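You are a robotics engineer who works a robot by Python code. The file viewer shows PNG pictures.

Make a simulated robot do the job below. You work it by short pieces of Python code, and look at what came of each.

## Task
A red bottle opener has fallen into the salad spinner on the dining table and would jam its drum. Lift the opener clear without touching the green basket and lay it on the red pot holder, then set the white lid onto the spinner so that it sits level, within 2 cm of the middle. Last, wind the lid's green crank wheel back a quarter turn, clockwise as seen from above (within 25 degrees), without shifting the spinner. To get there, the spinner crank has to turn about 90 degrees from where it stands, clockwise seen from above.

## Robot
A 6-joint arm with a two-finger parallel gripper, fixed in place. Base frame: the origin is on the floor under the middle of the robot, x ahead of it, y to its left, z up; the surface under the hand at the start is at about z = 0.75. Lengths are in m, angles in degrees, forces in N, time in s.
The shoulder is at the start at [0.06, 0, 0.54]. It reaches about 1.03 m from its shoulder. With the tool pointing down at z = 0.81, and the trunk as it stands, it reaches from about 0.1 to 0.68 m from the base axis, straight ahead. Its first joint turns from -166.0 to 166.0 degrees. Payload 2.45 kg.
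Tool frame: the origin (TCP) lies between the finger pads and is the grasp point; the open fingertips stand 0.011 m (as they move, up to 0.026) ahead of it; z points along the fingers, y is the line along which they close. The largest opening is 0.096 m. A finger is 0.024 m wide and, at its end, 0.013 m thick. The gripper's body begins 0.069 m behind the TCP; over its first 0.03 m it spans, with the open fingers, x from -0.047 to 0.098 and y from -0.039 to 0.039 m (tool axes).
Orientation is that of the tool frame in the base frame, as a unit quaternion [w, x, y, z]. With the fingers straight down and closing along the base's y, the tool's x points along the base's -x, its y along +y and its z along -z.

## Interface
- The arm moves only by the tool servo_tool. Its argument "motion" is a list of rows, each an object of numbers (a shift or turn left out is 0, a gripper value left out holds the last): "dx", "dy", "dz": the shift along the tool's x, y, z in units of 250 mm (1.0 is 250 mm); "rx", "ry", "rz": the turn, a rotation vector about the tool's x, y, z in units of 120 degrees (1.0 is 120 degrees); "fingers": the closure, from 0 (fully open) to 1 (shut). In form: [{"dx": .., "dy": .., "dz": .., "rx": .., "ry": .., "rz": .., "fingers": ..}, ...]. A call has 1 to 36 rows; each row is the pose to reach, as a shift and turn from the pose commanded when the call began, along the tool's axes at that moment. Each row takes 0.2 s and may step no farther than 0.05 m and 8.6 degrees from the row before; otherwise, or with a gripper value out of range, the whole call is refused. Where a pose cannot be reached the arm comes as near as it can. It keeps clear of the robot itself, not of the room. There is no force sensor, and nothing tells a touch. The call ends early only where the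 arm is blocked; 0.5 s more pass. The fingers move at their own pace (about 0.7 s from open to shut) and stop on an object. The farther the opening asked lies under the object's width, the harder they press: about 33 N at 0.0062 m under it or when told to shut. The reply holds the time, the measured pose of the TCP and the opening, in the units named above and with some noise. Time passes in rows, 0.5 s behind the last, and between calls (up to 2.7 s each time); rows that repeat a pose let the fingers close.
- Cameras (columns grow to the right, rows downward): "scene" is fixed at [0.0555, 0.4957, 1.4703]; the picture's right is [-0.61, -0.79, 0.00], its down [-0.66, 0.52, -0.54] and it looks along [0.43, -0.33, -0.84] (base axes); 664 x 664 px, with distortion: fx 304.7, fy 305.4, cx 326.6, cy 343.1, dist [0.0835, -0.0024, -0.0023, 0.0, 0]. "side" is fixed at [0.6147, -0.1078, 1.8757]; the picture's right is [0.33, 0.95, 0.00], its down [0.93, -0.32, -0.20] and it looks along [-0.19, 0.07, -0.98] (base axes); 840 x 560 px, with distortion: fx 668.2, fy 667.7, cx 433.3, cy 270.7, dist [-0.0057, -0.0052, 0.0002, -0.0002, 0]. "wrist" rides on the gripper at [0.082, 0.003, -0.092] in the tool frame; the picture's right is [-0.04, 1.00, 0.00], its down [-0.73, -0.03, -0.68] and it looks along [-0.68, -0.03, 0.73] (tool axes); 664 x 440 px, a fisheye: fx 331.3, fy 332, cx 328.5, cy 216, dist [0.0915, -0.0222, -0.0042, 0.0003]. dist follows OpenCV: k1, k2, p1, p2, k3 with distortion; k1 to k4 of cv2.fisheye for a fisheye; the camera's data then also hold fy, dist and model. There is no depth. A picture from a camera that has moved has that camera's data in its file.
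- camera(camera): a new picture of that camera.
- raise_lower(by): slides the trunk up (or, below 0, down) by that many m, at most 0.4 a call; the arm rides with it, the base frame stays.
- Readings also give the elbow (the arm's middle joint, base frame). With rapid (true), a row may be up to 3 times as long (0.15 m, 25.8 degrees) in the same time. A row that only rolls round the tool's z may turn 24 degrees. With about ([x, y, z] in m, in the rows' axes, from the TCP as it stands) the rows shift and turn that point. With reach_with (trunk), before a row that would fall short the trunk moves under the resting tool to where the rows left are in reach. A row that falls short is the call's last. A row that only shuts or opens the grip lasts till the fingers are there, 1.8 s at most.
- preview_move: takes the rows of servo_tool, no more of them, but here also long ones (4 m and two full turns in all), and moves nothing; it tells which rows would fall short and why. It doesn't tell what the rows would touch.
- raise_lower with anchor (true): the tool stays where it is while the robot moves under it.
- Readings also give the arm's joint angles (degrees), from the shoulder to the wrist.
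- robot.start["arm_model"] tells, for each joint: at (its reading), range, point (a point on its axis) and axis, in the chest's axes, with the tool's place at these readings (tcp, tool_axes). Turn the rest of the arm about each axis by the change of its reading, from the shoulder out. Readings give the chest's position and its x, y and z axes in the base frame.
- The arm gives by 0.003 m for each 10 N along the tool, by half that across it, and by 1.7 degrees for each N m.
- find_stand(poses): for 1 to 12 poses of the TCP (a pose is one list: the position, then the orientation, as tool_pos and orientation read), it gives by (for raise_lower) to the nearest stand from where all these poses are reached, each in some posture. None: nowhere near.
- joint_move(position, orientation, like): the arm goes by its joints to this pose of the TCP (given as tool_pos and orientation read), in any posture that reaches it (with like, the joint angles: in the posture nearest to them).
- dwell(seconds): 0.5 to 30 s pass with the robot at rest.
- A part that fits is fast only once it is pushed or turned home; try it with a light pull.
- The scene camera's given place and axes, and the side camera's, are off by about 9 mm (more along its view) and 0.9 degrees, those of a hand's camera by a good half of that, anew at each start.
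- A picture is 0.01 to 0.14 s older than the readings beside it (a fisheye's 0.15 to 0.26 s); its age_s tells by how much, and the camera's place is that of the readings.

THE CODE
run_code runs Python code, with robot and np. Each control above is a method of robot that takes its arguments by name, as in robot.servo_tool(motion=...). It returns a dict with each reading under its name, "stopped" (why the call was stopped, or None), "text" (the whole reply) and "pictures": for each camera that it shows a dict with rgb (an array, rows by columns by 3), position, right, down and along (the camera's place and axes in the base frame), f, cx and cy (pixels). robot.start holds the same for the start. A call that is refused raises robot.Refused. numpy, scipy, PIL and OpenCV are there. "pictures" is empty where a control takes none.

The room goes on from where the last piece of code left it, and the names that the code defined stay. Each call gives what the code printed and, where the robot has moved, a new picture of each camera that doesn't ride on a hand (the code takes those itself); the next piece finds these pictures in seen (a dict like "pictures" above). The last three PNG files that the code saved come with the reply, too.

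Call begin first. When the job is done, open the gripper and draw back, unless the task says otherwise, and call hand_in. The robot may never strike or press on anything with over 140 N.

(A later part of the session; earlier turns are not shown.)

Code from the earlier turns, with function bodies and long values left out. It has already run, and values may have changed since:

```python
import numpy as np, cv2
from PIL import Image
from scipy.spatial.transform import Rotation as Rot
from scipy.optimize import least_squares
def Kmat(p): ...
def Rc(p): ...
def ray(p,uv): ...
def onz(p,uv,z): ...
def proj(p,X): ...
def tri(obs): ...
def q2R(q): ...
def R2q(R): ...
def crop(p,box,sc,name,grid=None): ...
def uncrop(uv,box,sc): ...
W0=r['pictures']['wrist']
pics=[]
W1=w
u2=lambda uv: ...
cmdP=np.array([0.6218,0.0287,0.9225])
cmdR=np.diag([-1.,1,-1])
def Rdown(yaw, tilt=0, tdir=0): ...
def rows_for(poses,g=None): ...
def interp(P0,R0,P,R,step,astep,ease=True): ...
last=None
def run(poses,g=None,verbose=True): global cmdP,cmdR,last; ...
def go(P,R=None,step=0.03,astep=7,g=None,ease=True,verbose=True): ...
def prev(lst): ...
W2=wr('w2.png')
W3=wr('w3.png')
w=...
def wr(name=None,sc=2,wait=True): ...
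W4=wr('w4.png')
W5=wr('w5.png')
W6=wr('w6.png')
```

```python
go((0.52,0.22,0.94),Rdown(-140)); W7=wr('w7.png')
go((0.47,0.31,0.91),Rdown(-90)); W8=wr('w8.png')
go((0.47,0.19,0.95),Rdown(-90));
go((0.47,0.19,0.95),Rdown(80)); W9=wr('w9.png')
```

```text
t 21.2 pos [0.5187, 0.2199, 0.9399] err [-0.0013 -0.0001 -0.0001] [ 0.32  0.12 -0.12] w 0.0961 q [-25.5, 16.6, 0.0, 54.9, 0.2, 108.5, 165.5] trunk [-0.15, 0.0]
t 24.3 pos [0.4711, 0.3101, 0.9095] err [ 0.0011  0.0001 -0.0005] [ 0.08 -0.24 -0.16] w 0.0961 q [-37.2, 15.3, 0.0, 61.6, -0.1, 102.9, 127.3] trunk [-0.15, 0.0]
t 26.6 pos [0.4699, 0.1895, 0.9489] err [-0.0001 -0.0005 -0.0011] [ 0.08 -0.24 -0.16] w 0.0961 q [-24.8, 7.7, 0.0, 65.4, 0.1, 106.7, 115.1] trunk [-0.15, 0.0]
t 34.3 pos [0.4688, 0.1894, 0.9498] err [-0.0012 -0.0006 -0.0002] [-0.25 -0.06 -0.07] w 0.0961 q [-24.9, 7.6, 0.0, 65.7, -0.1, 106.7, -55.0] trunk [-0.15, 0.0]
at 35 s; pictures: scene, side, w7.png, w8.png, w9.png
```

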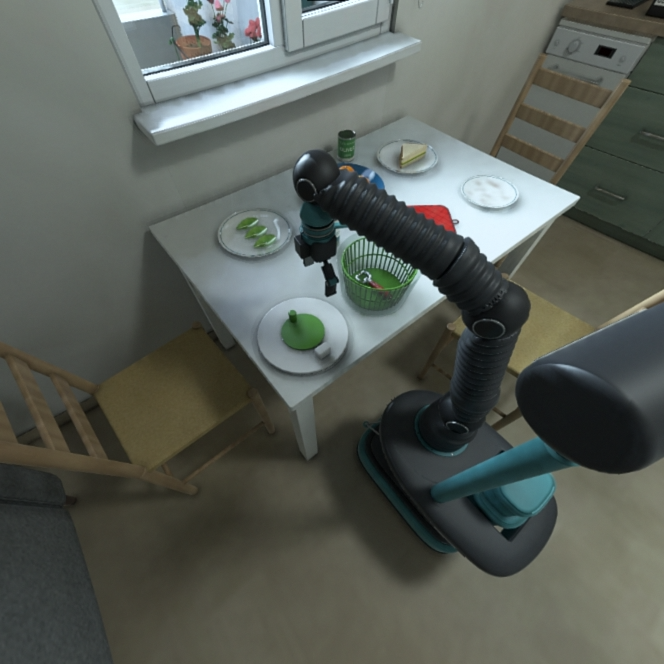

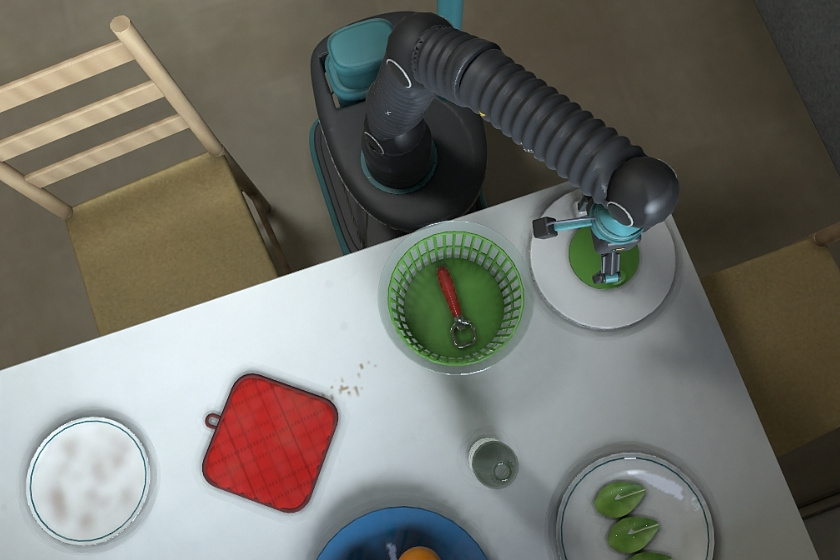

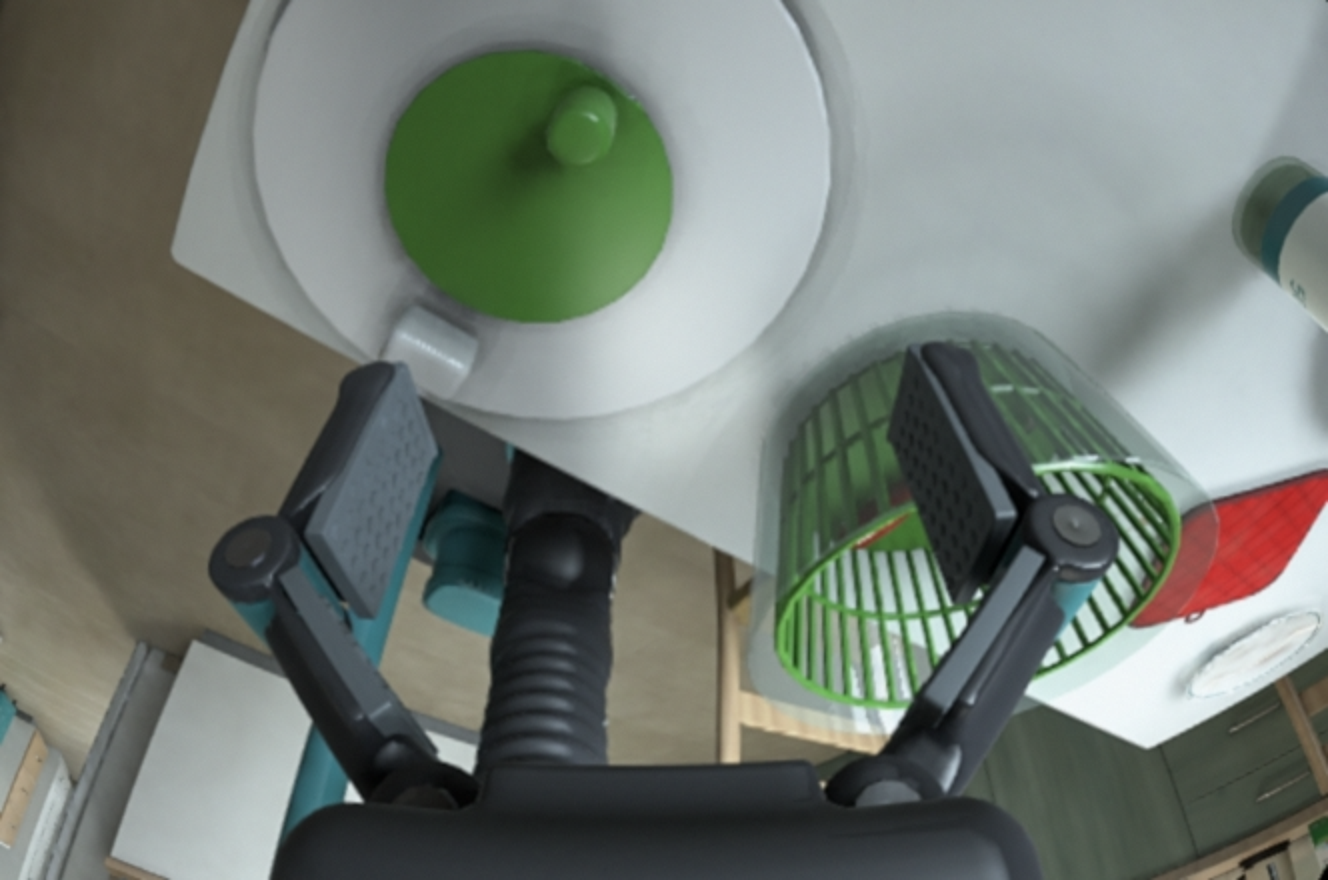

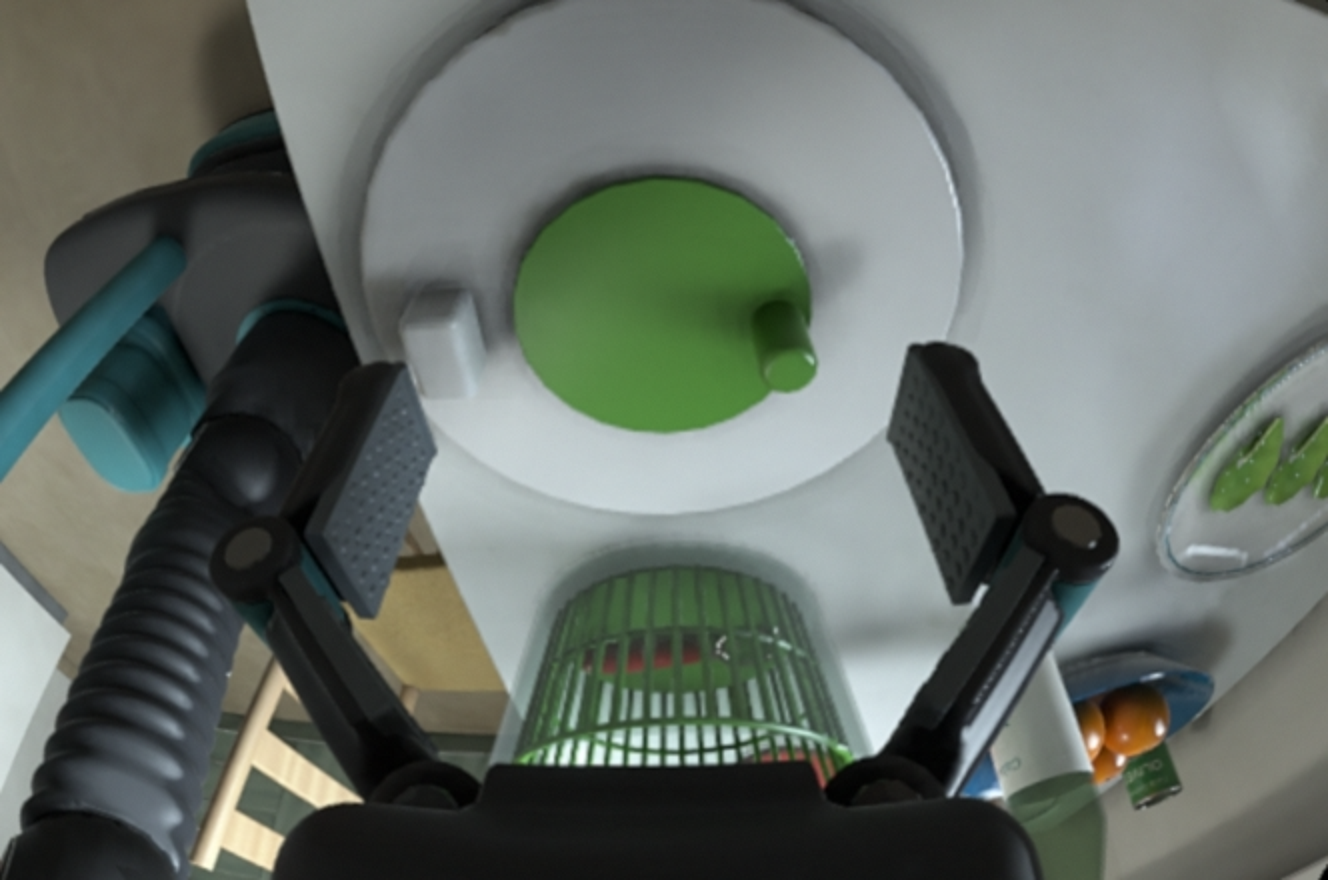

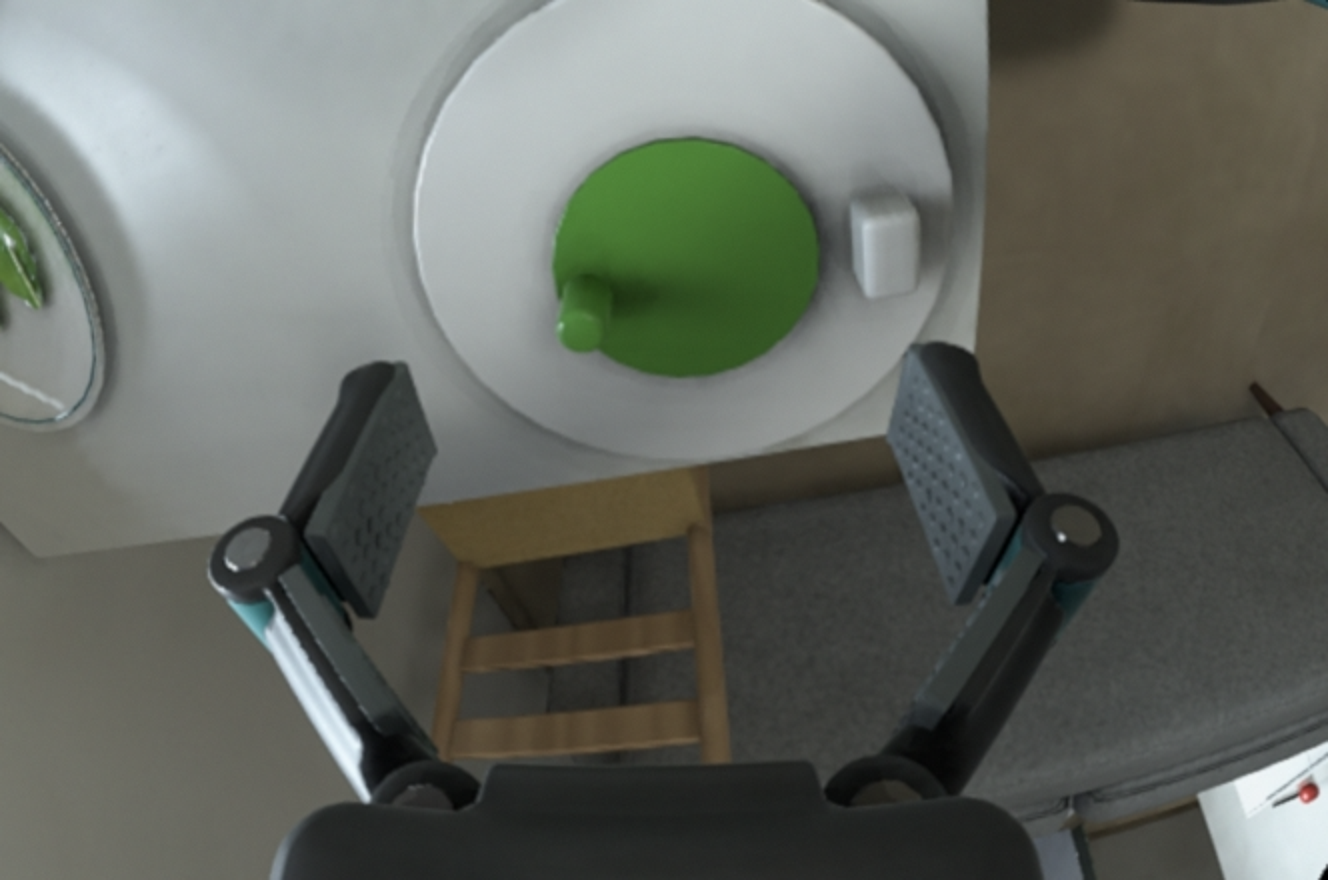

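```python
Ws=[W0,W1,W2,W3,W4,W5,W6,W7,W8,W9]
# nominal mount
tm=np.mean([w['R'].T@(w['position']-w['P']) for w in Ws],0)
Rm=Rot.from_matrix(np.array([w['R'].T@Rc(w).T for w in Ws])).mean().as_matrix()
print(tm,Rm.T)
for w in Ws: print(w['R'].T@(w['position']-w['P'])-tm, np.degrees(Rot.from_matrix(Rm.T@w['R'].T@Rc(w).T).as_rotvec()).round(2))
def wc(w,x=None):
    if x is None: x=cal
    # camera's own reported orientation (from readings), commanded position
    Rt=Rot.from_matrix(np.array([Rc(w).T@Rm.T,w['R']])).mean().as_matrix()
    Pt=0.5*(w['P']+w['position']-Rt@tm)
    Rw=Rt@Rm@Rot.from_rotvec(x[3:6]).as_matrix()
    q=dict(w); q['position']=Pt+Rt@(tm+x[:3]); q['right'],q['down'],q['along']=Rw.T; return q
def fc(p,x):
    q=dict(p); Rw=Rc(p).T@Rot.from_rotvec(x[3:6]).as_matrix(); q['position']=p['position']+x[:3]; q['right'],q['down'],q['along']=Rw.T; return q
pts={
'neck':{2:(659,200),3:(664,356),5:(705,339),6:(790,189),4:(226,328)},
'end':{2:(652,3),5:(540,350),6:(728,342)},
'head':{2:(661,286),3:(666,414),5:(789,335),6:(836,88)},
'loop':{2:(34,308),3:(91,406),5:(727,685),6:(1295,368),7:(1194,617)},
'knob':{2:(1183,288),3:(1120,417),4:(731,383),7:(577,136),8:(790,369),9:(580,332)},
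'corner':{7:(172,256),6:(72,266)},
}
circ={
'wheel':{2:[(1078,200),(1200,74),(1257,150),(1100,135),(1110,270),(1235,235)],3:[(1032,340),(1150,234),(1203,290),(1060,280),(1065,398),(1175,360)],4:[(598,250),(730,134),(855,240),(640,332),(815,328),(640,163),(820,168)],6:[(129,70),(344,90),(250,201),(170,165),(318,165)],7:[(386,180),(520,51),(672,195),(535,323),(425,278),(640,275),(425,90)],8:[(515,305),(660,178),(660,432),(560,210),(760,208),(560,398)],9:[(555,255),(690,139),(818,255),(685,377),(595,170),(780,172),(785,340)]},
'lid':{4:[(460,220),(720,448),(981,210),(560,403),(860,408),(520,50)],7:[(255,140),(830,160),(560,418),(300,280),(760,330)],8:[(363,260),(962,250),(670,514),(520,478),(830,470),(880,65),(440,75)],9:[(416,210),(951,200),(680,459),(500,400),(850,405),(470,55),(890,55)],2:[(1100,364),(1000,325),(1230,320)],6:[(488,60),(290,301),(430,243),(44,50)]},
'brim':{2:[(360,190),(957,190),(660,466),(420,365),(860,392),(395,65),(915,60),(520,437),(780,440)],3:[(660,220),(670,585),(500,270),(830,270),(520,545),(830,535),(425,385)],5:[(660,246),(660,597),(436,420),(500,305),(830,285),(520,555),(820,550)],6:[(535,290),(1075,240),(770,512),(820,37),(600,445),(620,130),(1000,92)],1:[(350,112),(200,80),(600,55)],0:[(150,275),(450,235),(720,90)]},
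'floor':{2:[(481,120),(838,120),(660,304),(530,245),(790,248)],3:[(510,290),(820,290),(660,428),(560,395),(770,397)],5:[(515,320),(660,442),(818,315),(560,405),(770,405)],6:[(605,200),(939,180),(770,351),(660,315),(890,298)]},
'bowl':{2:[(300,170),(1018,180),(330,70),(995,70),(340,335),(660,512),(500,485),(860,455)],6:[(482,290),(1130,240),(780,553),(540,130),(1080,90),(600,500),(1090,395)],1:[(340,199),(150,160),(620,140),(760,58)],0:[(240,430),(620,352),(1000,122),(60,410)],5:[(660,631),(500,592)],3:[(680,619),(520,588),(830,585)]},
}
def circres(p,uv,c):
    # pixel distance from the points to the projected circle
    th=np.linspace(0,2*np.pi,721); X=np.c_[c[0]+c[3]*np.cos(th),c[1]+c[3]*np.sin(th),np.full(721,c[2])]
    U=proj(p,X); out=[]
    for a in np.atleast_2d(uv):
        i=min(np.argmin(((U-a)**2).sum(1)),719); t=U[i+1]-U[i]; t/=np.linalg.norm(t); d=a-U[i]; out.append(t[0]*d[1]-t[1]*d[0])
    return np.array(out)
P0={k:tri([(Ws[i],u2(uv)) for i,uv in v.items()])[0] for k,v in pts.items()}
print(P0)
C_0={'wheel':[.47,.25,.78,.055],'lid':[.47,.25,.775,.12],'brim':[.47,-.02,.875,.1],'floor':[.47,-.02,.77,.08],'bowl':[.47,-.02,.89,.115]}
def unpack(x):
    i=6;Pp={};Cc={}
    for k in pts: Pp[k]=x[i:i+3];i+=3
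    for k in circ: Cc[k]=x[i:i+4];i+=4
    return Pp,Cc
def res(x,show=False):
    Pp,Cc=unpack(x); cams=[wc(w,x[:6]) for w in Ws]; o=[x[:3]/0.005,x[3:6]/0.01]
    for k,v in pts.items():
        for i,uv in v.items():
            o.append(proj(cams[i],Pp[k])-u2(uv))
            if show: print(k,i,o[-1].round(1))
    for k,v in circ.items():
        for i,uv in v.items():
            o.append(circres(cams[i],u2(uv),Cc[k]))
            if show: print(k,i,o[-1].round(1))
    return np.concatenate(o)
x0=np.r_[np.zeros(6),np.concatenate([P0[k] for k in pts]),np.concatenate([C_0[k] for k in circ])]
sol=least_squares(res,x0,loss='soft_l1',x_scale=0.001)
res(sol.x,True)
cal=sol.x[:6].copy(); print(cal[:3],np.degrees(cal[3:]))
PP,CC=unpack(sol.x.copy()); print(PP);print(CC)
```

```text
[ 0.0814  0.0038 -0.0925] [[-0.0407  0.9992  0.0005]
 [-0.7344 -0.0296 -0.6781]
 [-0.6775 -0.0279  0.735 ]]
[-0.0008  0.0001 -0.0008] [-0.04  0.1   0.02]
[-0.0001  0.0012 -0.    ] [-0.01  0.01 -0.08]
[-0.0003  0.0012  0.0007] [-0.03  0.03 -0.01]
[-0.0005  0.0016  0.001 ] [-0.01  0.    0.09]
[0.0003 0.0007 0.0008] [-0.03  0.03 -0.01]
[ 0.0014 -0.0006 -0.0005] [ 0.11 -0.    0.  ]
[ 0.0009 -0.0023 -0.0001] [-0.22  0.05 -0.24]
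[-0.0005 -0.0012 -0.0009] [ 0.04 -0.19 -0.19]
[ 0.0018 -0.0009 -0.0008] [0.04 0.07 0.31]
[-0.0021 -0.0001  0.0008] [ 0.14 -0.08  0.11]
{'neck': array([ 0.4894, -0.0173,  0.7833]), 'end': array([ 0.402 , -0.0177,  0.7901]), 'head': array([ 0.536 , -0.0192,  0.7788]), 'loop': array([ 0.5178, -0.4457,  0.7669]), 'knob': array([0.5148, 0.2499, 0.8168]), 'corner': array([0.3206, 0.3944, 0.7551])}
neck 2 [0.7 0.2]
neck 3 [ 1.4 -0.2]
neck 5 [-0.9  0.7]
neck 6 [ 2.4 -1.5]
neck 4 [-0.7 -0.6]
end 2 [-0.2  0.3]
end 5 [-1.   0.6]
end 6 [-0.6 -1. ]
head 2 [ 0.1 -1.4]
head 3 [0.5 0.5]
head 5 [ 0.6 -0.4]
head 6 [1.  0.4]
loop 2 [-0.4  0.2]
loop 3 [0.2 0.4]
loop 5 [-0.1 -1.1]
loop 6 [0.4 0.5]
loop 7 [-0.8 -0.6]
knob 2 [-0.7  1.4]
knob 3 [0.9 1.5]
knob 4 [ 0.7 -0.1]
knob 7 [0.3 0.6]
knob 8 [ 0.1 -0.7]
knob 9 [ 0.6 -1.1]
corner 7 [-0.3  0.4]
corner 6 [ 0.2 -0.5]
wheel 2 [ 0.5  0.5 -0.3 -0.  -0.3  3.1]
wheel 3 [ 0.7 -0.  -0.6  1.   0.2  1. ]
wheel 4 [-0.1 -0.8 -0.3 -1.8 -0.2  1.1 -1.2]
wheel 6 [-0.3  0.6  0.1 -0.2 -1.4]
wheel 7 [-1.   0.6  0.3  0.5  1.  -1.2 -1.1]
wheel 8 [-0.2  0.2  0.5  1.7  0.2  0.8]
wheel 9 [-1.2 -0.7 -0.7  1.3  0.4 -0.5  2.2]
lid 4 [-0.3  0.7 -0.7  0.5  0.8  4.4]
lid 7 [-1.5 -0.7 -0.2 -1.3 -1.9]
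lid 8 [ 0.6 -1.4  0.5 -1.6  0.4  0.   0.2]
lid 9 [-2.1 -0.9  1.   1.6  0.9  2.6 -0.7]
lid 2 [-0.3 -0.6  2.7]
lid 6 [0.8 0.2 1.  0.7]
brim 2 [ 0.2  0.8 -0.6  1.7 -1.5  1.2  0.1  0.2 -1.7]
brim 3 [-0.6  0.1  0.1 -1.5 -1.5 -0.3  0.5]
brim 5 [-0.   1.3 -0.8 -1.6  2.4 -0.4 -1.5]
brim 6 [ 0.2  0.1  1.6 -0.9  0.2 -4.4  0.4]
brim 1 [-1.2 -2.3 -0.3]
brim 0 [-1.2  3.9  2.8]
floor 2 [-0.   0.6 -0.1 -2.5 -0.6]
floor 3 [ 0.5  0.1 -0.3  0.4  1.4]
floor 5 [-0.2  0.5  0.2 -0.1 -0.4]
floor 6 [-0.3  0.3  0.4 -0.8 -0.1]
bowl 2 [ 0.   0.5 -2.7  1.3 -1.2 -0.9  2.  -1.3]
bowl 6 [ 0.5 -0.   0.1  1.8  2.6 -2.7  2.8]
bowl 1 [-0.4  0.8 -1.2 -1.4]
bowl 0 [-0.1  1.6 -0.9  0.6]
bowl 5 [0.1 0.5]
bowl 3 [-1.1 -2.1  0.9]
[ 0.0027  0.0007 -0.0041] [ 0.1332 -0.1551  0.0831]
{'neck': array([ 0.4895, -0.0193,  0.7818]), 'end': array([ 0.4001, -0.0193,  0.7862]), 'head': array([ 0.5377, -0.0209,  0.7758]), 'loop': array([ 0.5177, -0.457 ,  0.7637]), 'knob': array([0.5154, 0.2506, 0.8174]), 'corner': array([0.3254, 0.3959, 0.7579])}
{'wheel': array([0.4699, 0.2503, 0.7836, 0.0594]), 'lid': array([0.4707, 0.2498, 0.7768, 0.1242]), 'brim': array([ 0.4705, -0.0197,  0.873 ,  0.1027]), 'floor': array([ 0.4696, -0.0193,  0.7706,  0.084 ]), 'bowl': array([ 0.47  , -0.0195,  0.8866,  0.1186])}
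at 35 s; pictures: none, as the robot has not moved
```

```python
go((0.47,0.10,0.96),Rdown(0))
go((0.468,-0.0193,0.95),Rdown(0))
def fing(g,n=4):
    return run([(cmdP.copy(),cmdR.copy())]*n,g)
F={}
F[0]=wr('f0.png')
r=fing(0.55); F[1]=wr('f1.png'); F[1]['w']=r['gripper_width']
r=fing(0.80); F[2]=wr('f2.png'); F[2]['w']=r['gripper_width']
```

```text
t 38.6 pos [0.4693, 0.0997, 0.9616] err [-0.0007 -0.0003  0.0016] [ 0.23  0.   -0.11] w 0.0961 q [-13.5, 3.9, 0.0, 68.5, 0.3, 107.7, 13.7] trunk [-0.15, 0.0]
t 40.2 pos [0.4701, -0.0188, 0.9507] err [0.0021 0.0005 0.0007] [ 0.34 -0.   -0.  ] w 0.0961 q [2.8, 1.4, 0.0, 72.9, 0.3, 105.7, -2.7] trunk [-0.15, 0.0]
t 42.3 pos [0.469, -0.0173, 0.9503] err [0.001  0.002  0.0003] [ 0.23 -0.   -0.  ] w 0.0436 q [2.6, 1.4, 0.0, 72.9, 0.2, 105.8, -2.5] trunk [-0.15, 0.0]
t 44.2 pos [0.4691, -0.0172, 0.9501] err [0.0011 0.0021 0.0001] [ 0.23 -0.   -0.  ] w 0.0194 q [2.6, 1.4, 0.0, 72.9, 0.2, 105.7, -2.5] trunk [-0.15, 0.0]
at 45 s; pictures: scene, side, f0.png, f1.png, f2.png
```

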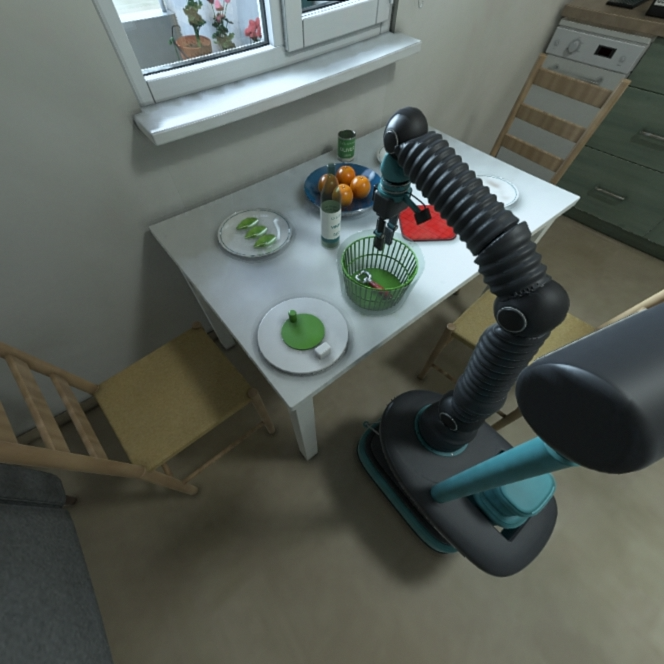

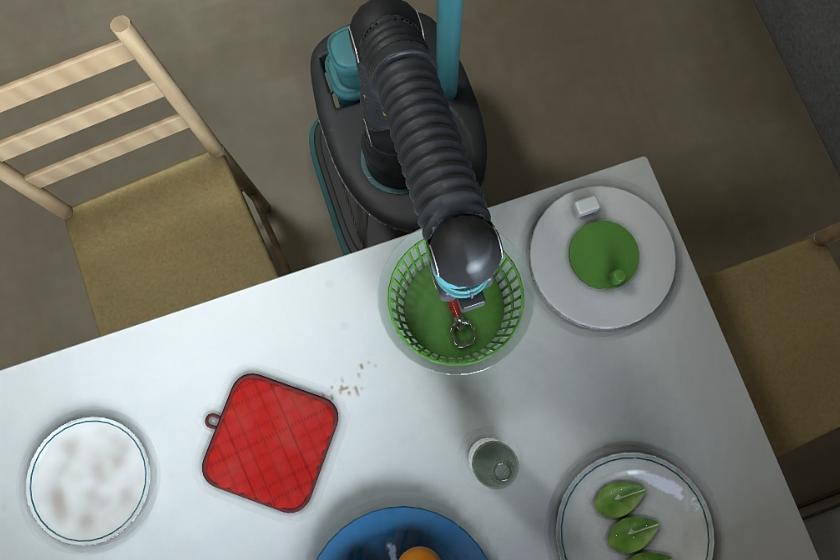

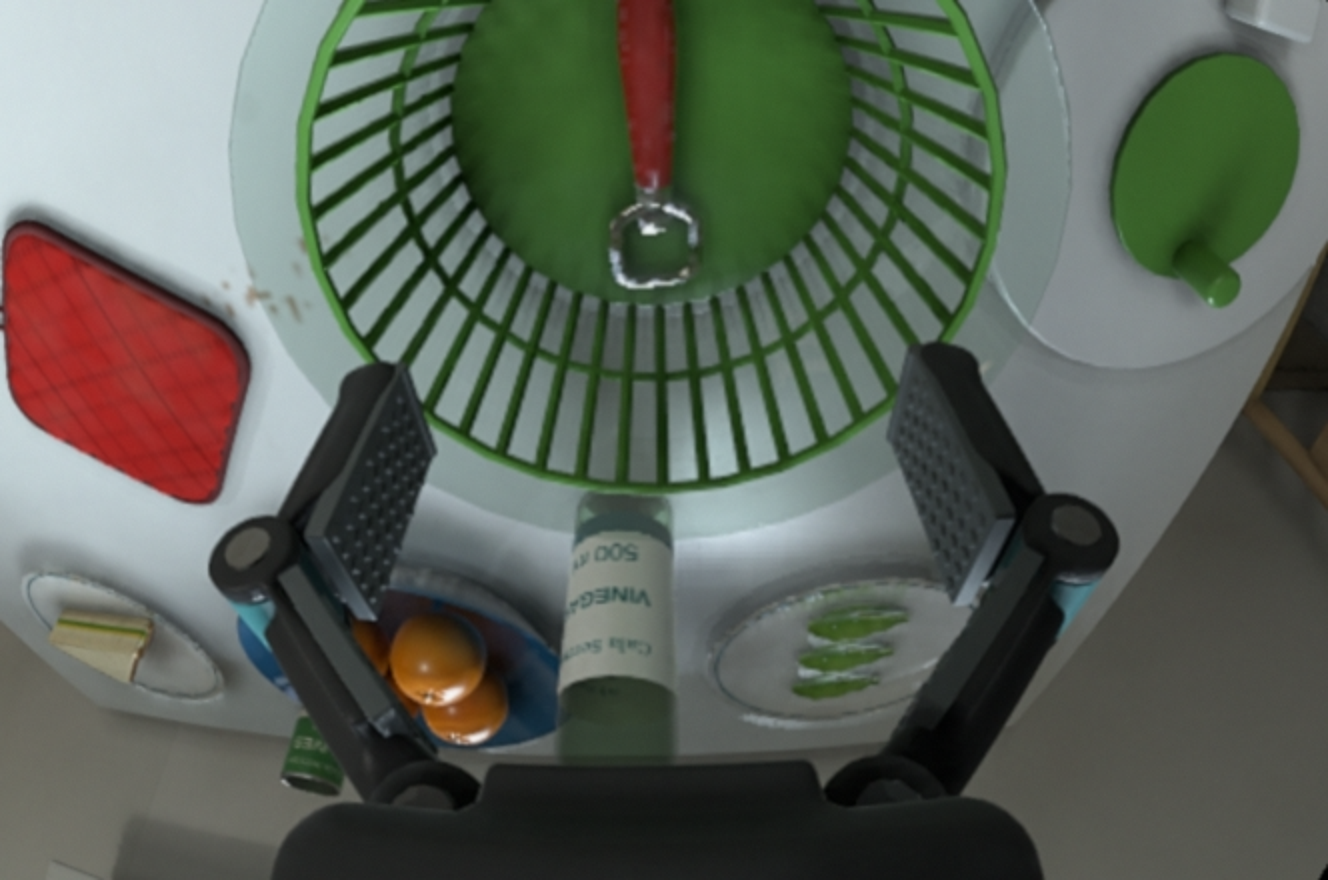

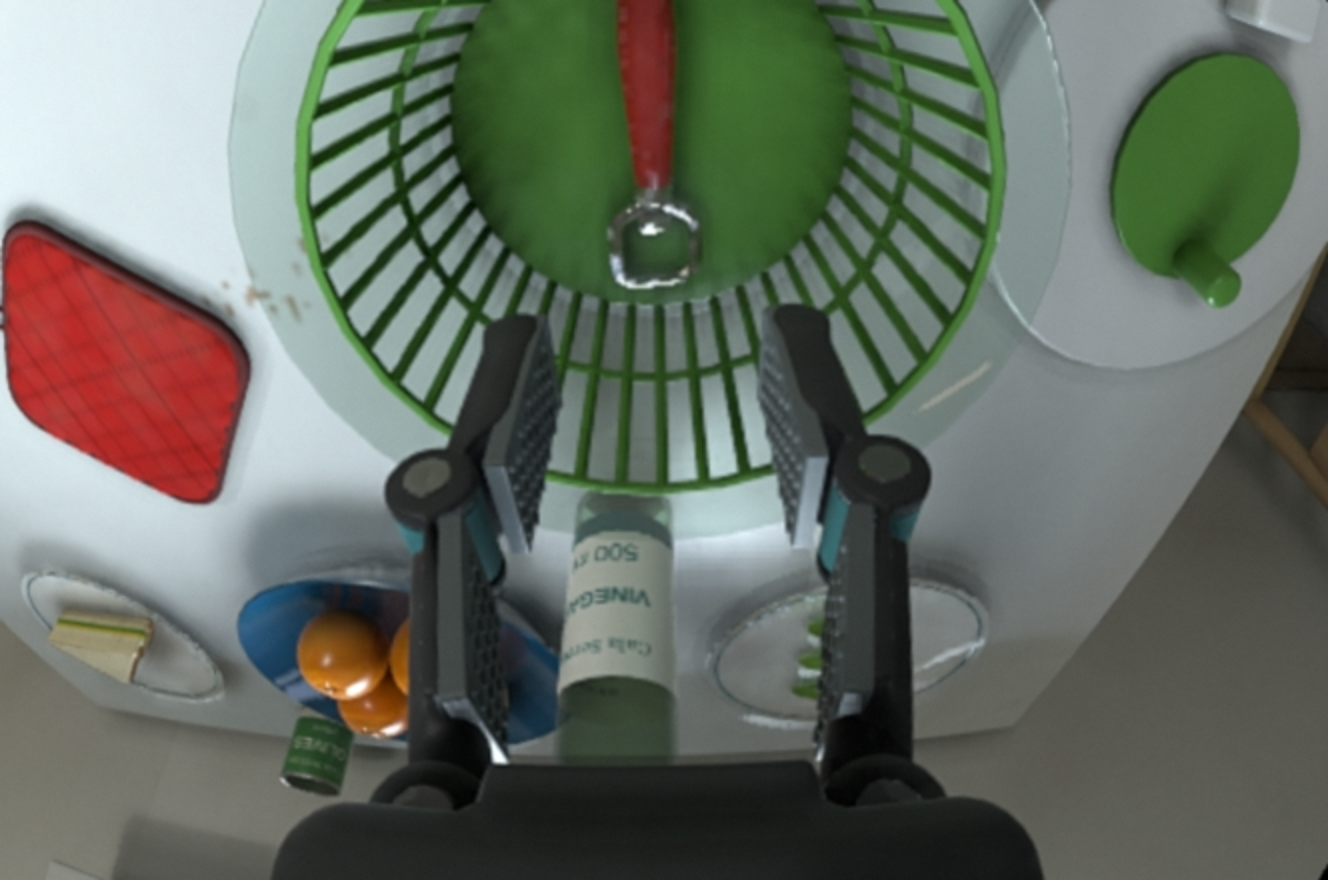

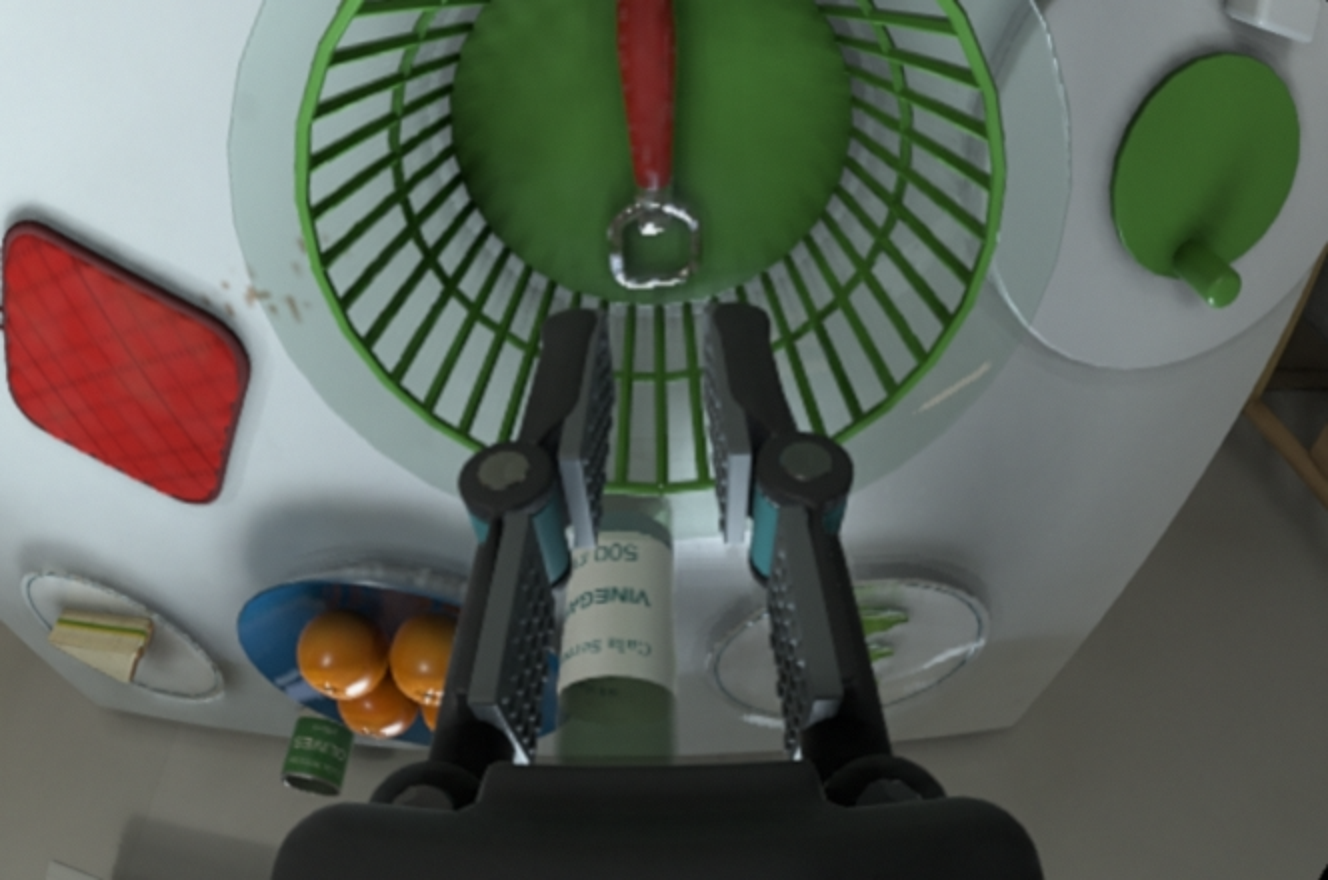

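```python
def toolcam(x=None):
    if x is None: x=cal
    q=dict(W0); q['position']=tm+x[:3]; q['right'],q['down'],q['along']=(Rm@Rot.from_rotvec(x[3:6]).as_matrix()).T; return q
tc=toolcam()
def pair(a,b,w):
    f=lambda v: np.r_[proj(tc,[v[0],v[1]-w/2,v[2]])-u2(a),proj(tc,[v[0],v[1]+w/2,v[2]])-u2(b)]
    s=least_squares(f,[0,0,0.01],x_scale=.001); return s.x,s.fun.round(1)
print('open near',pair((407,364),(908,348),0.0961)); print('open far',pair((437,451),(887,438),0.0961))
print('open near top',pair((322,541),(1000,520),0.0961)); print('open far top',pair((373,617),(953,604),0.0961))
print('mid near',pair((547,316),(764,309),0.0436)); print('mid far',pair((562,400),(757,395),0.0436))
print('narrow near',pair((607,309),(705,305),0.0194))
for z in (0.011,0.024,0.026): print(z,(proj(tc,[[0.012,-.0218,z],[0.012,.0218,z],[-0.012,-.0218,z],[-0.012,.0218,z]])*2+.5).round(0).tolist())
# rectified views of the opener
def ortho(p,z,xr,yr,res=0.0002):
    xs=np.arange(xr[0],xr[1],res); ys=np.arange(yr[1],yr[0],-res)
    X,Y=np.meshgrid(xs,ys); U=proj(p,np.c_[X.ravel(),Y.ravel(),np.full(X.size,z)]).reshape(*X.shape,2).astype(np.float32)
    return cv2.remap(p['rgb'],U[...,0],U[...,1],cv2.INTER_CUBIC)
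ims=[ortho(wc(w),0.782,(0.38,0.56),(-0.05,0.01)) for w in (W2,W5,W6,W8)]
im=np.vstack(ims).copy()
for k in range(4):
    cv2.line(im,(0,int(k*ims[0].shape[0]+(0.01+0.0193)/0.0002)),(im.shape[1],int(k*ims[0].shape[0]+(0.01+0.0193)/0.0002)),(255,255,0),1)
for x in np.arange(0.40,0.56,0.02): cv2.line(im,(int((x-.38)/.0002),0),(int((x-.38)/.0002),im.shape[0]),(0,255,255),1)
Image.fromarray(im).save('o.png')
```

```text
open near (array([0.0123, 0.0006, 0.0033]), array([ 0. ,  0.3, -0. , -0.3]))
open far (array([-0.0107,  0.0006,  0.0029]), array([ 0. ,  0.2, -0. , -0.2]))
open near top (array([ 0.015 ,  0.001 , -0.0417]), array([ 0. , -0.8,  0.1,  0.8]))
open far top (array([-0.0068,  0.0006, -0.041 ]), array([-0.,  0., -0., -0.]))
mid near (array([0.0132, 0.0006, 0.0163]), array([ 0. ,  0.2, -0. , -0.2]))
mid far (array([-0.0097,  0.0005,  0.0171]), array([ 0. ,  0.3, -0. , -0.3]))
narrow near (array([0.0147, 0.0009, 0.0157]), array([-0. , -0.1,  0. ,  0.1]))
0.011 [[541.0, 336.0], [764.0, 328.0], [558.0, 427.0], [757.0, 421.0]]
0.024 [[550.0, 302.0], [756.0, 294.0], [564.0, 390.0], [751.0, 383.0]]
0.026 [[551.0, 297.0], [755.0, 289.0], [565.0, 384.0], [750.0, 378.0]]
at 45 s; pictures: o.png
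```

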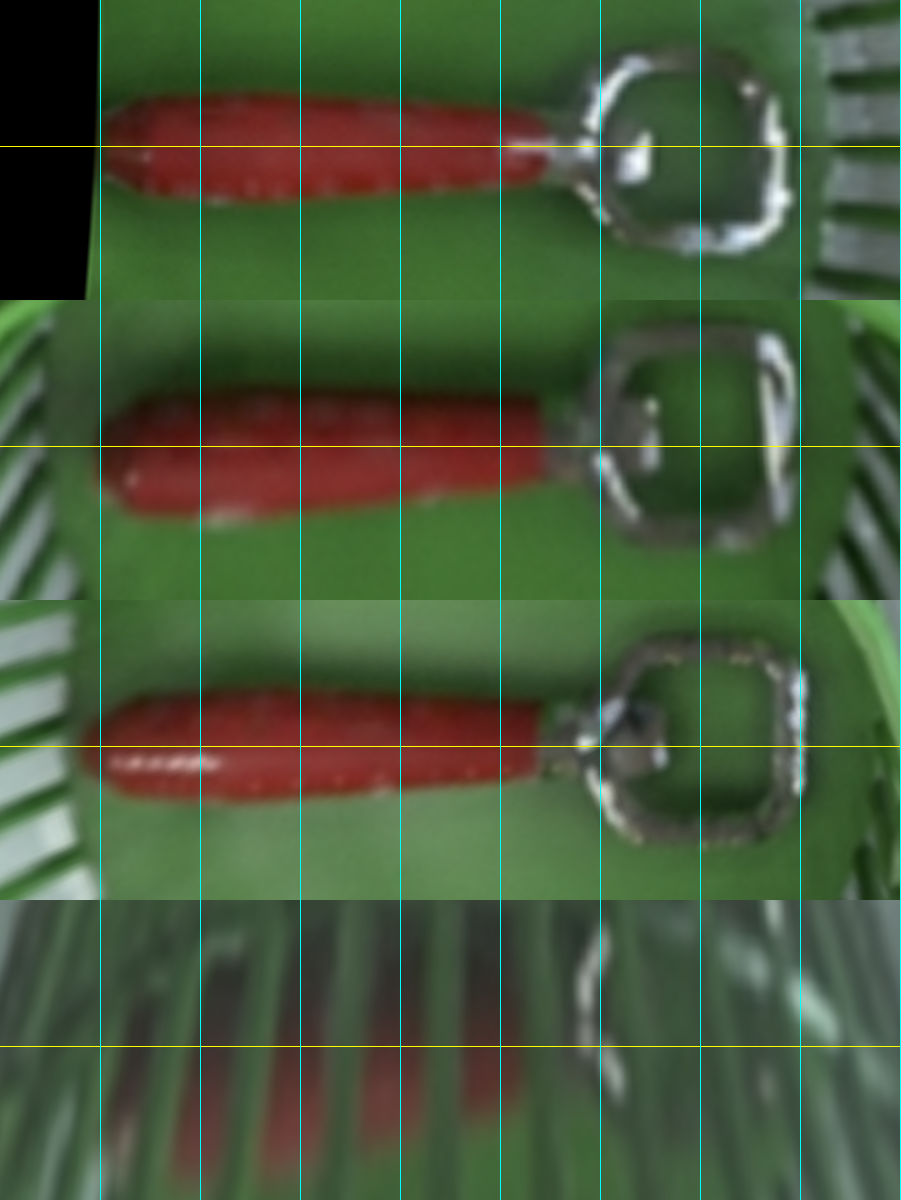

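```python
tipobs=[((407,364),(0.0115,-0.04805,0.0105)),((908,348),(0.0115,0.04805,0.0105)),((437,451),(-0.0115,-0.04805,0.0105)),((887,438),(-0.0115,0.04805,0.0105))]
def res2(x):
    t=toolcam(x[:6]); return np.r_[res(x),np.concatenate([proj(t,X)-u2(uv) for uv,X in tipobs])]
x1=sol.x.copy(); x1[2]+=0.0075
i=6
for k in pts: x1[i+2]-=0.0075; i+=3
for k in circ: x1[i+2]-=0.0075; i+=4
sol=least_squares(res2,x1,loss='soft_l1',x_scale=0.001,diff_step=None)
cal=sol.x[:6].copy(); print(cal[:3],np.degrees(cal[3:]),sol.fun[-8:].round(1))
PP,CC=unpack(sol.x.copy()); print(PP);print(CC)
tc=toolcam()
print('mid near',pair((547,316),(764,309),0.0436)); print('mid far',pair((562,400),(757,395),0.0436))
RG=Rdown(-0.5,6,180); print(RG)
fing(0.55)
go((0.472,-0.0197,0.93),RG)
go((0.472,-0.0197,0.87),step=0.015); G1=wr('g1.png')
go((0.472,-0.0197,0.83),step=0.01); G2=wr('g2.png')
```

```text
[0.0024 0.0002 0.0027] [ 0.182  -0.0854  0.1042] [ 0.   1.  -1.4  0.3  0.   0.  -1.5 -0.4]
{'neck': array([ 0.4895, -0.0194,  0.7749]), 'end': array([ 0.4001, -0.0193,  0.7793]), 'head': array([ 0.5377, -0.0209,  0.769 ]), 'loop': array([ 0.5178, -0.4566,  0.7569]), 'knob': array([0.5153, 0.2506, 0.8108]), 'corner': array([0.3251, 0.3959, 0.7506])}
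{'wheel': array([0.4699, 0.2503, 0.7769, 0.0594]), 'lid': array([0.4707, 0.2498, 0.7701, 0.1241]), 'brim': array([ 0.4706, -0.0197,  0.8663,  0.1027]), 'floor': array([ 0.4696, -0.0193,  0.7637,  0.084 ]), 'bowl': array([ 0.4701, -0.0197,  0.8798,  0.1186])}
mid near (array([0.013 , 0.0004, 0.023 ]), array([ 0. ,  0.2, -0. , -0.2]))
mid far (array([-0.0099,  0.0002,  0.0239]), array([ 0. ,  0.4, -0. , -0.4]))
[[-0.9945  0.0087 -0.1045]
 [ 0.0087  1.      0.    ]
 [ 0.1045 -0.0009 -0.9945]]
t 46.1 pos [0.4691, -0.0172, 0.9501] err [0.0011 0.0021 0.0001] [ 0.23 -0.   -0.  ] w 0.0438 q [2.6, 1.5, 0.0, 72.9, 0.2, 105.7, -2.5] trunk [-0.15, 0.0]
t 47.1 pos [0.4722, -0.0179, 0.9304] err [0.0002 0.0018 0.0004] [0.04 0.19 0.27] w 0.0438 q [2.4, 4.2, 0.0, 73.0, -0.3, 108.9, -2.2] trunk [-0.15, 0.0]
t 48.8 pos [0.4721, -0.0205, 0.8712] err [ 0.0001 -0.0008  0.0012] [0.04 0.19 0.27] w 0.0438 q [2.6, 2.0, 0.0, 84.8, -0.3, 99.2, -2.3] trunk [-0.15, 0.0]
t 51.1 pos [0.4726, -0.0193, 0.8303] err [0.0006 0.0004 0.0003] [0.04 0.19 0.27] w 0.0438 q [2.5, 1.4, 0.0, 91.5, -0.3, 93.2, -2.2] trunk [-0.15, 0.0]
at 52 s; pictures: scene, side, g1.png, g2.png
```

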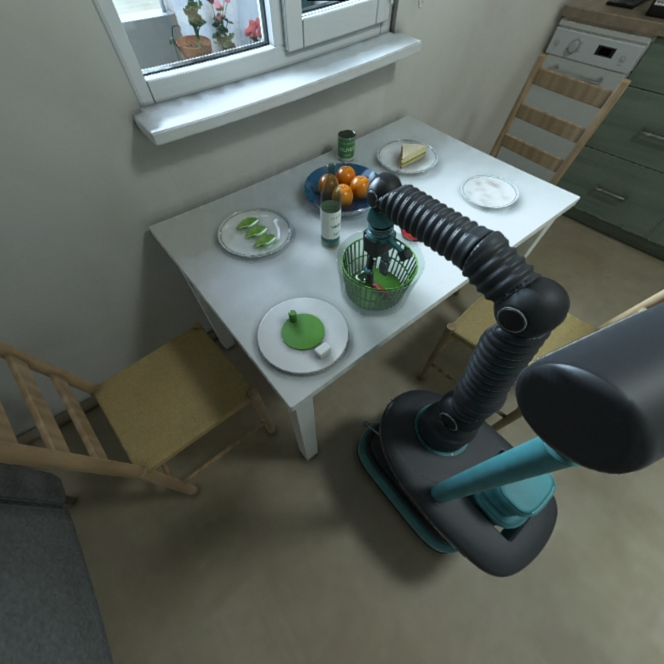

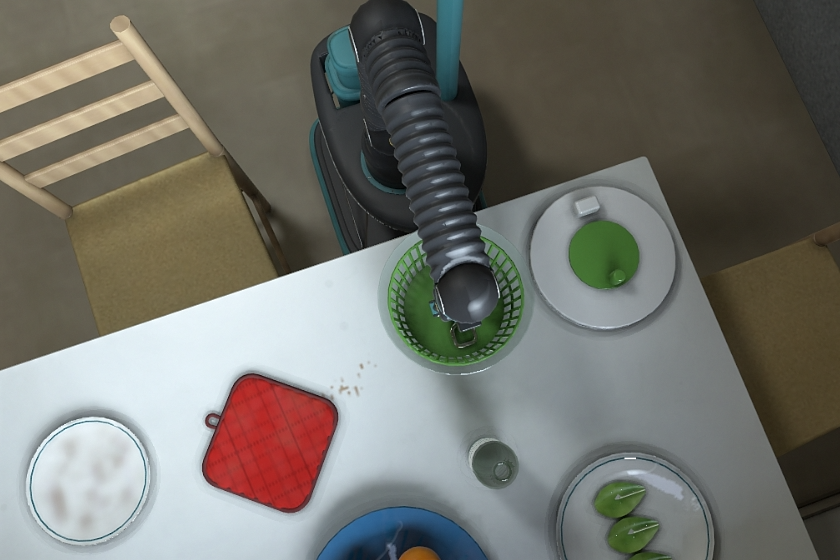

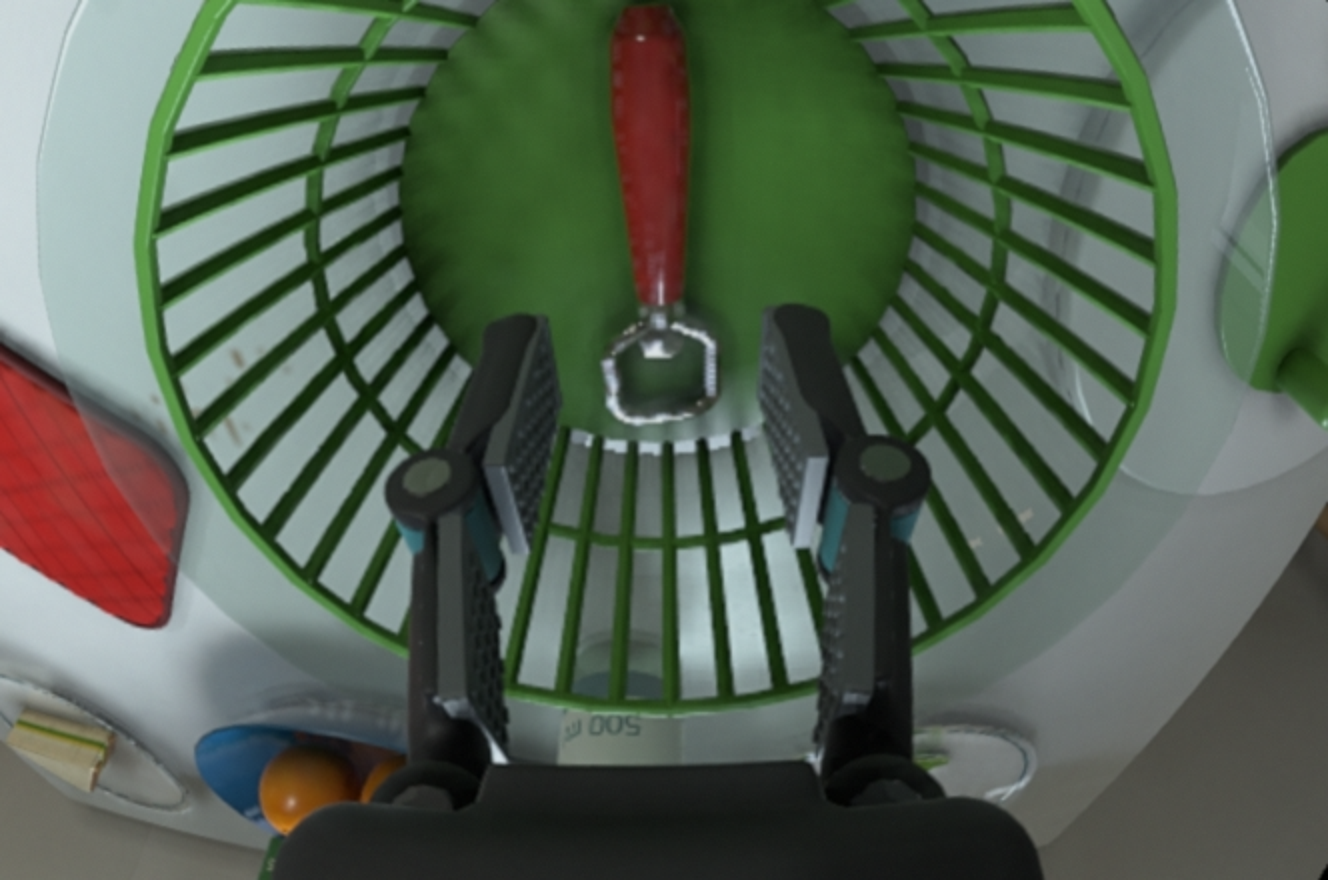

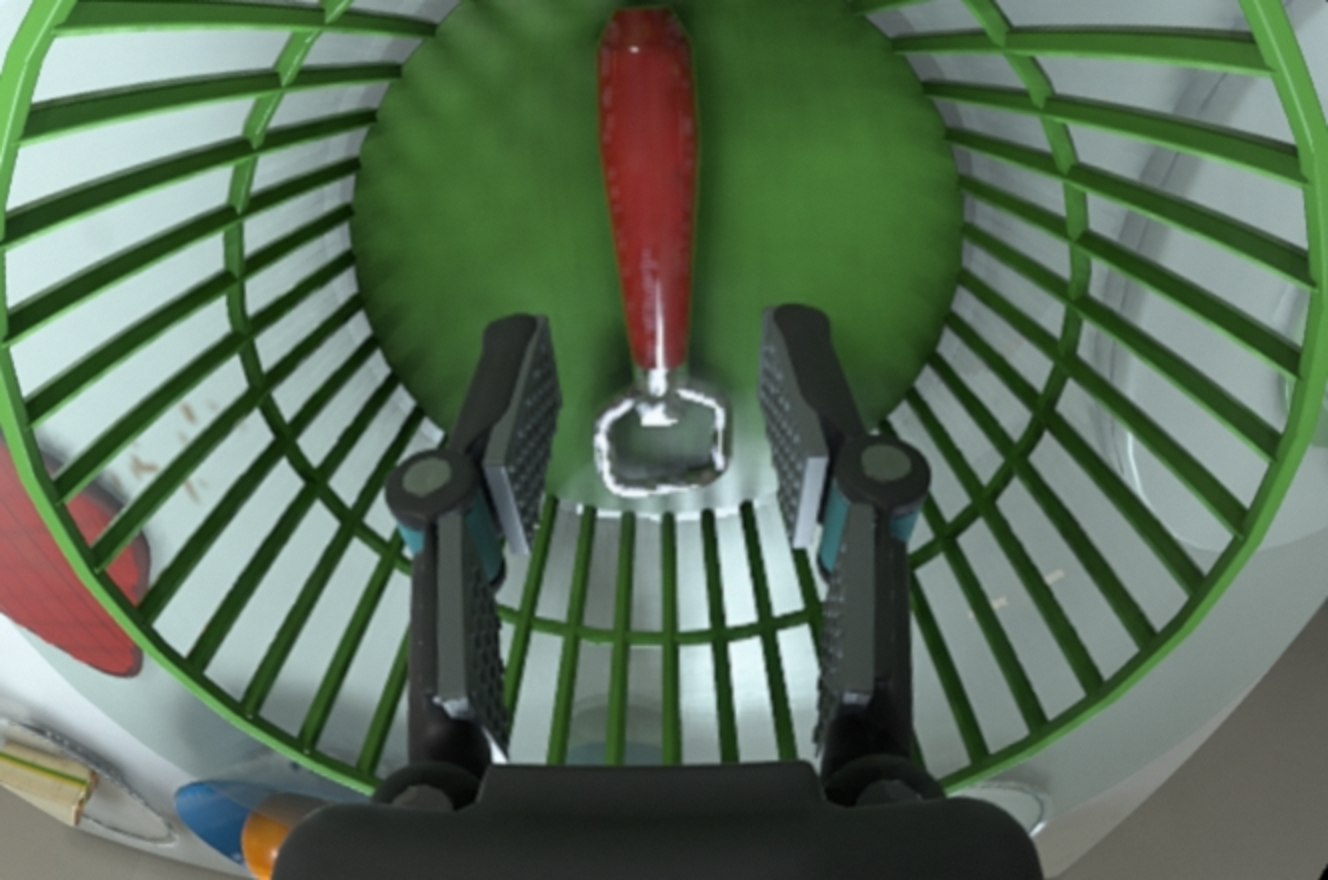

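```python
def edgepts(p,c,chan,sign,ths,half=4,minstep=12):
    # subpixel edges near a projected circle; sign>0: channel falls going outward
    img=chan(p['rgb'].astype(np.float32)); out=[]
    from scipy.ndimage import map_coordinates
    for th in ths:
        d=np.array([np.cos(th),np.sin(th),0]); X=np.array(c[:3])+c[3]*d
        u=proj(p,X); t=proj(p,X+np.array([-d[1],d[0],0])*1e-3)-u; t/=np.linalg.norm(t); n=np.array([t[1],-t[0]])
        if n@(proj(p,X+d*1e-3)-u)<0: n=-n
        H,Wd=img.shape
        if not(6<u[0]<Wd-6 and 6<u[1]<H-6): continue
        s=np.arange(-half,half+.01,0.25); v=map_coordinates(img,[u[1]+s*n[1],u[0]+s*n[0]],order=1)
        a,b=v[:4].mean(),v[-4:].mean()
        if sign*(a-b)<minstep: continue
        f=np.clip((v-b)/(a-b),-.2,1.2); pos=s[0]+np.trapezoid(f,s)
        out.append((u+pos*n,abs(a-b)))
    return out
green=lambda im: im[...,1]-im[...,2]
blue=lambda im: -im[...,2]
ths=np.radians(np.arange(0,360,1.0))
views=[W2,W3,W5,W6,F[0],G1,G2]
E=[]
for w in views:
    p=wc(w); e=edgepts(p,CC['floor'],blue,1,ths,half=3,minstep=35); E.append(np.array([a for a,b in e])); print(len(e))
def rf(c): return np.concatenate([circres(wc(w),e,c) for w,e in zip(views,E)])
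s=least_squares(rf,CC['floor'],loss='cauchy',f_scale=0.5,x_scale=.001); print(s.x,np.median(np.abs(s.fun)))
for w,e in zip(views,E): print(np.median(circres(wc(w),e,s.x)).round(2),end=' ')
print(tri([(wc(G1),u2((659,304))),(wc(G2),u2((660,368))),(wc(W5),u2((705,339))),(wc(W6),u2((790,189)))]))
ims=[ortho(wc(w),0.775,(0.38,0.56),(-0.05,0.01)) for w in (G1,G2)]
im=np.vstack(ims).copy()
for k in range(2):
    y=int(k*ims[0].shape[0]+(0.01+0.0197)/0.0002); cv2.line(im,(0,y),(im.shape[1],y),(255,255,0),1)
for x in np.arange(0.40,0.56,0.02): cv2.line(im,(int((x-.38)/.0002),0),(int((x-.38)/.0002),im.shape[0]),(0,255,255),1)
Image.fromarray(im).save('o.png')
crop(seen['scene'],(320,190,440,320),8,'c.png');
```

```text
146
112
116
156
113
131
124
[ 0.4696 -0.0197  0.7634  0.0847] 0.39994587823187305
-0.03 -0.07 0.28 -0.16 -0.17 0.21 -0.26 (array([ 0.4893, -0.0187,  0.7761]), [array([ 1.7, -1.4]), array([1.6, 0.3]), array([-1. ,  0.8]), array([ 1.9, -1.1])])
at 52 s; pictures: o.png, c.png
```

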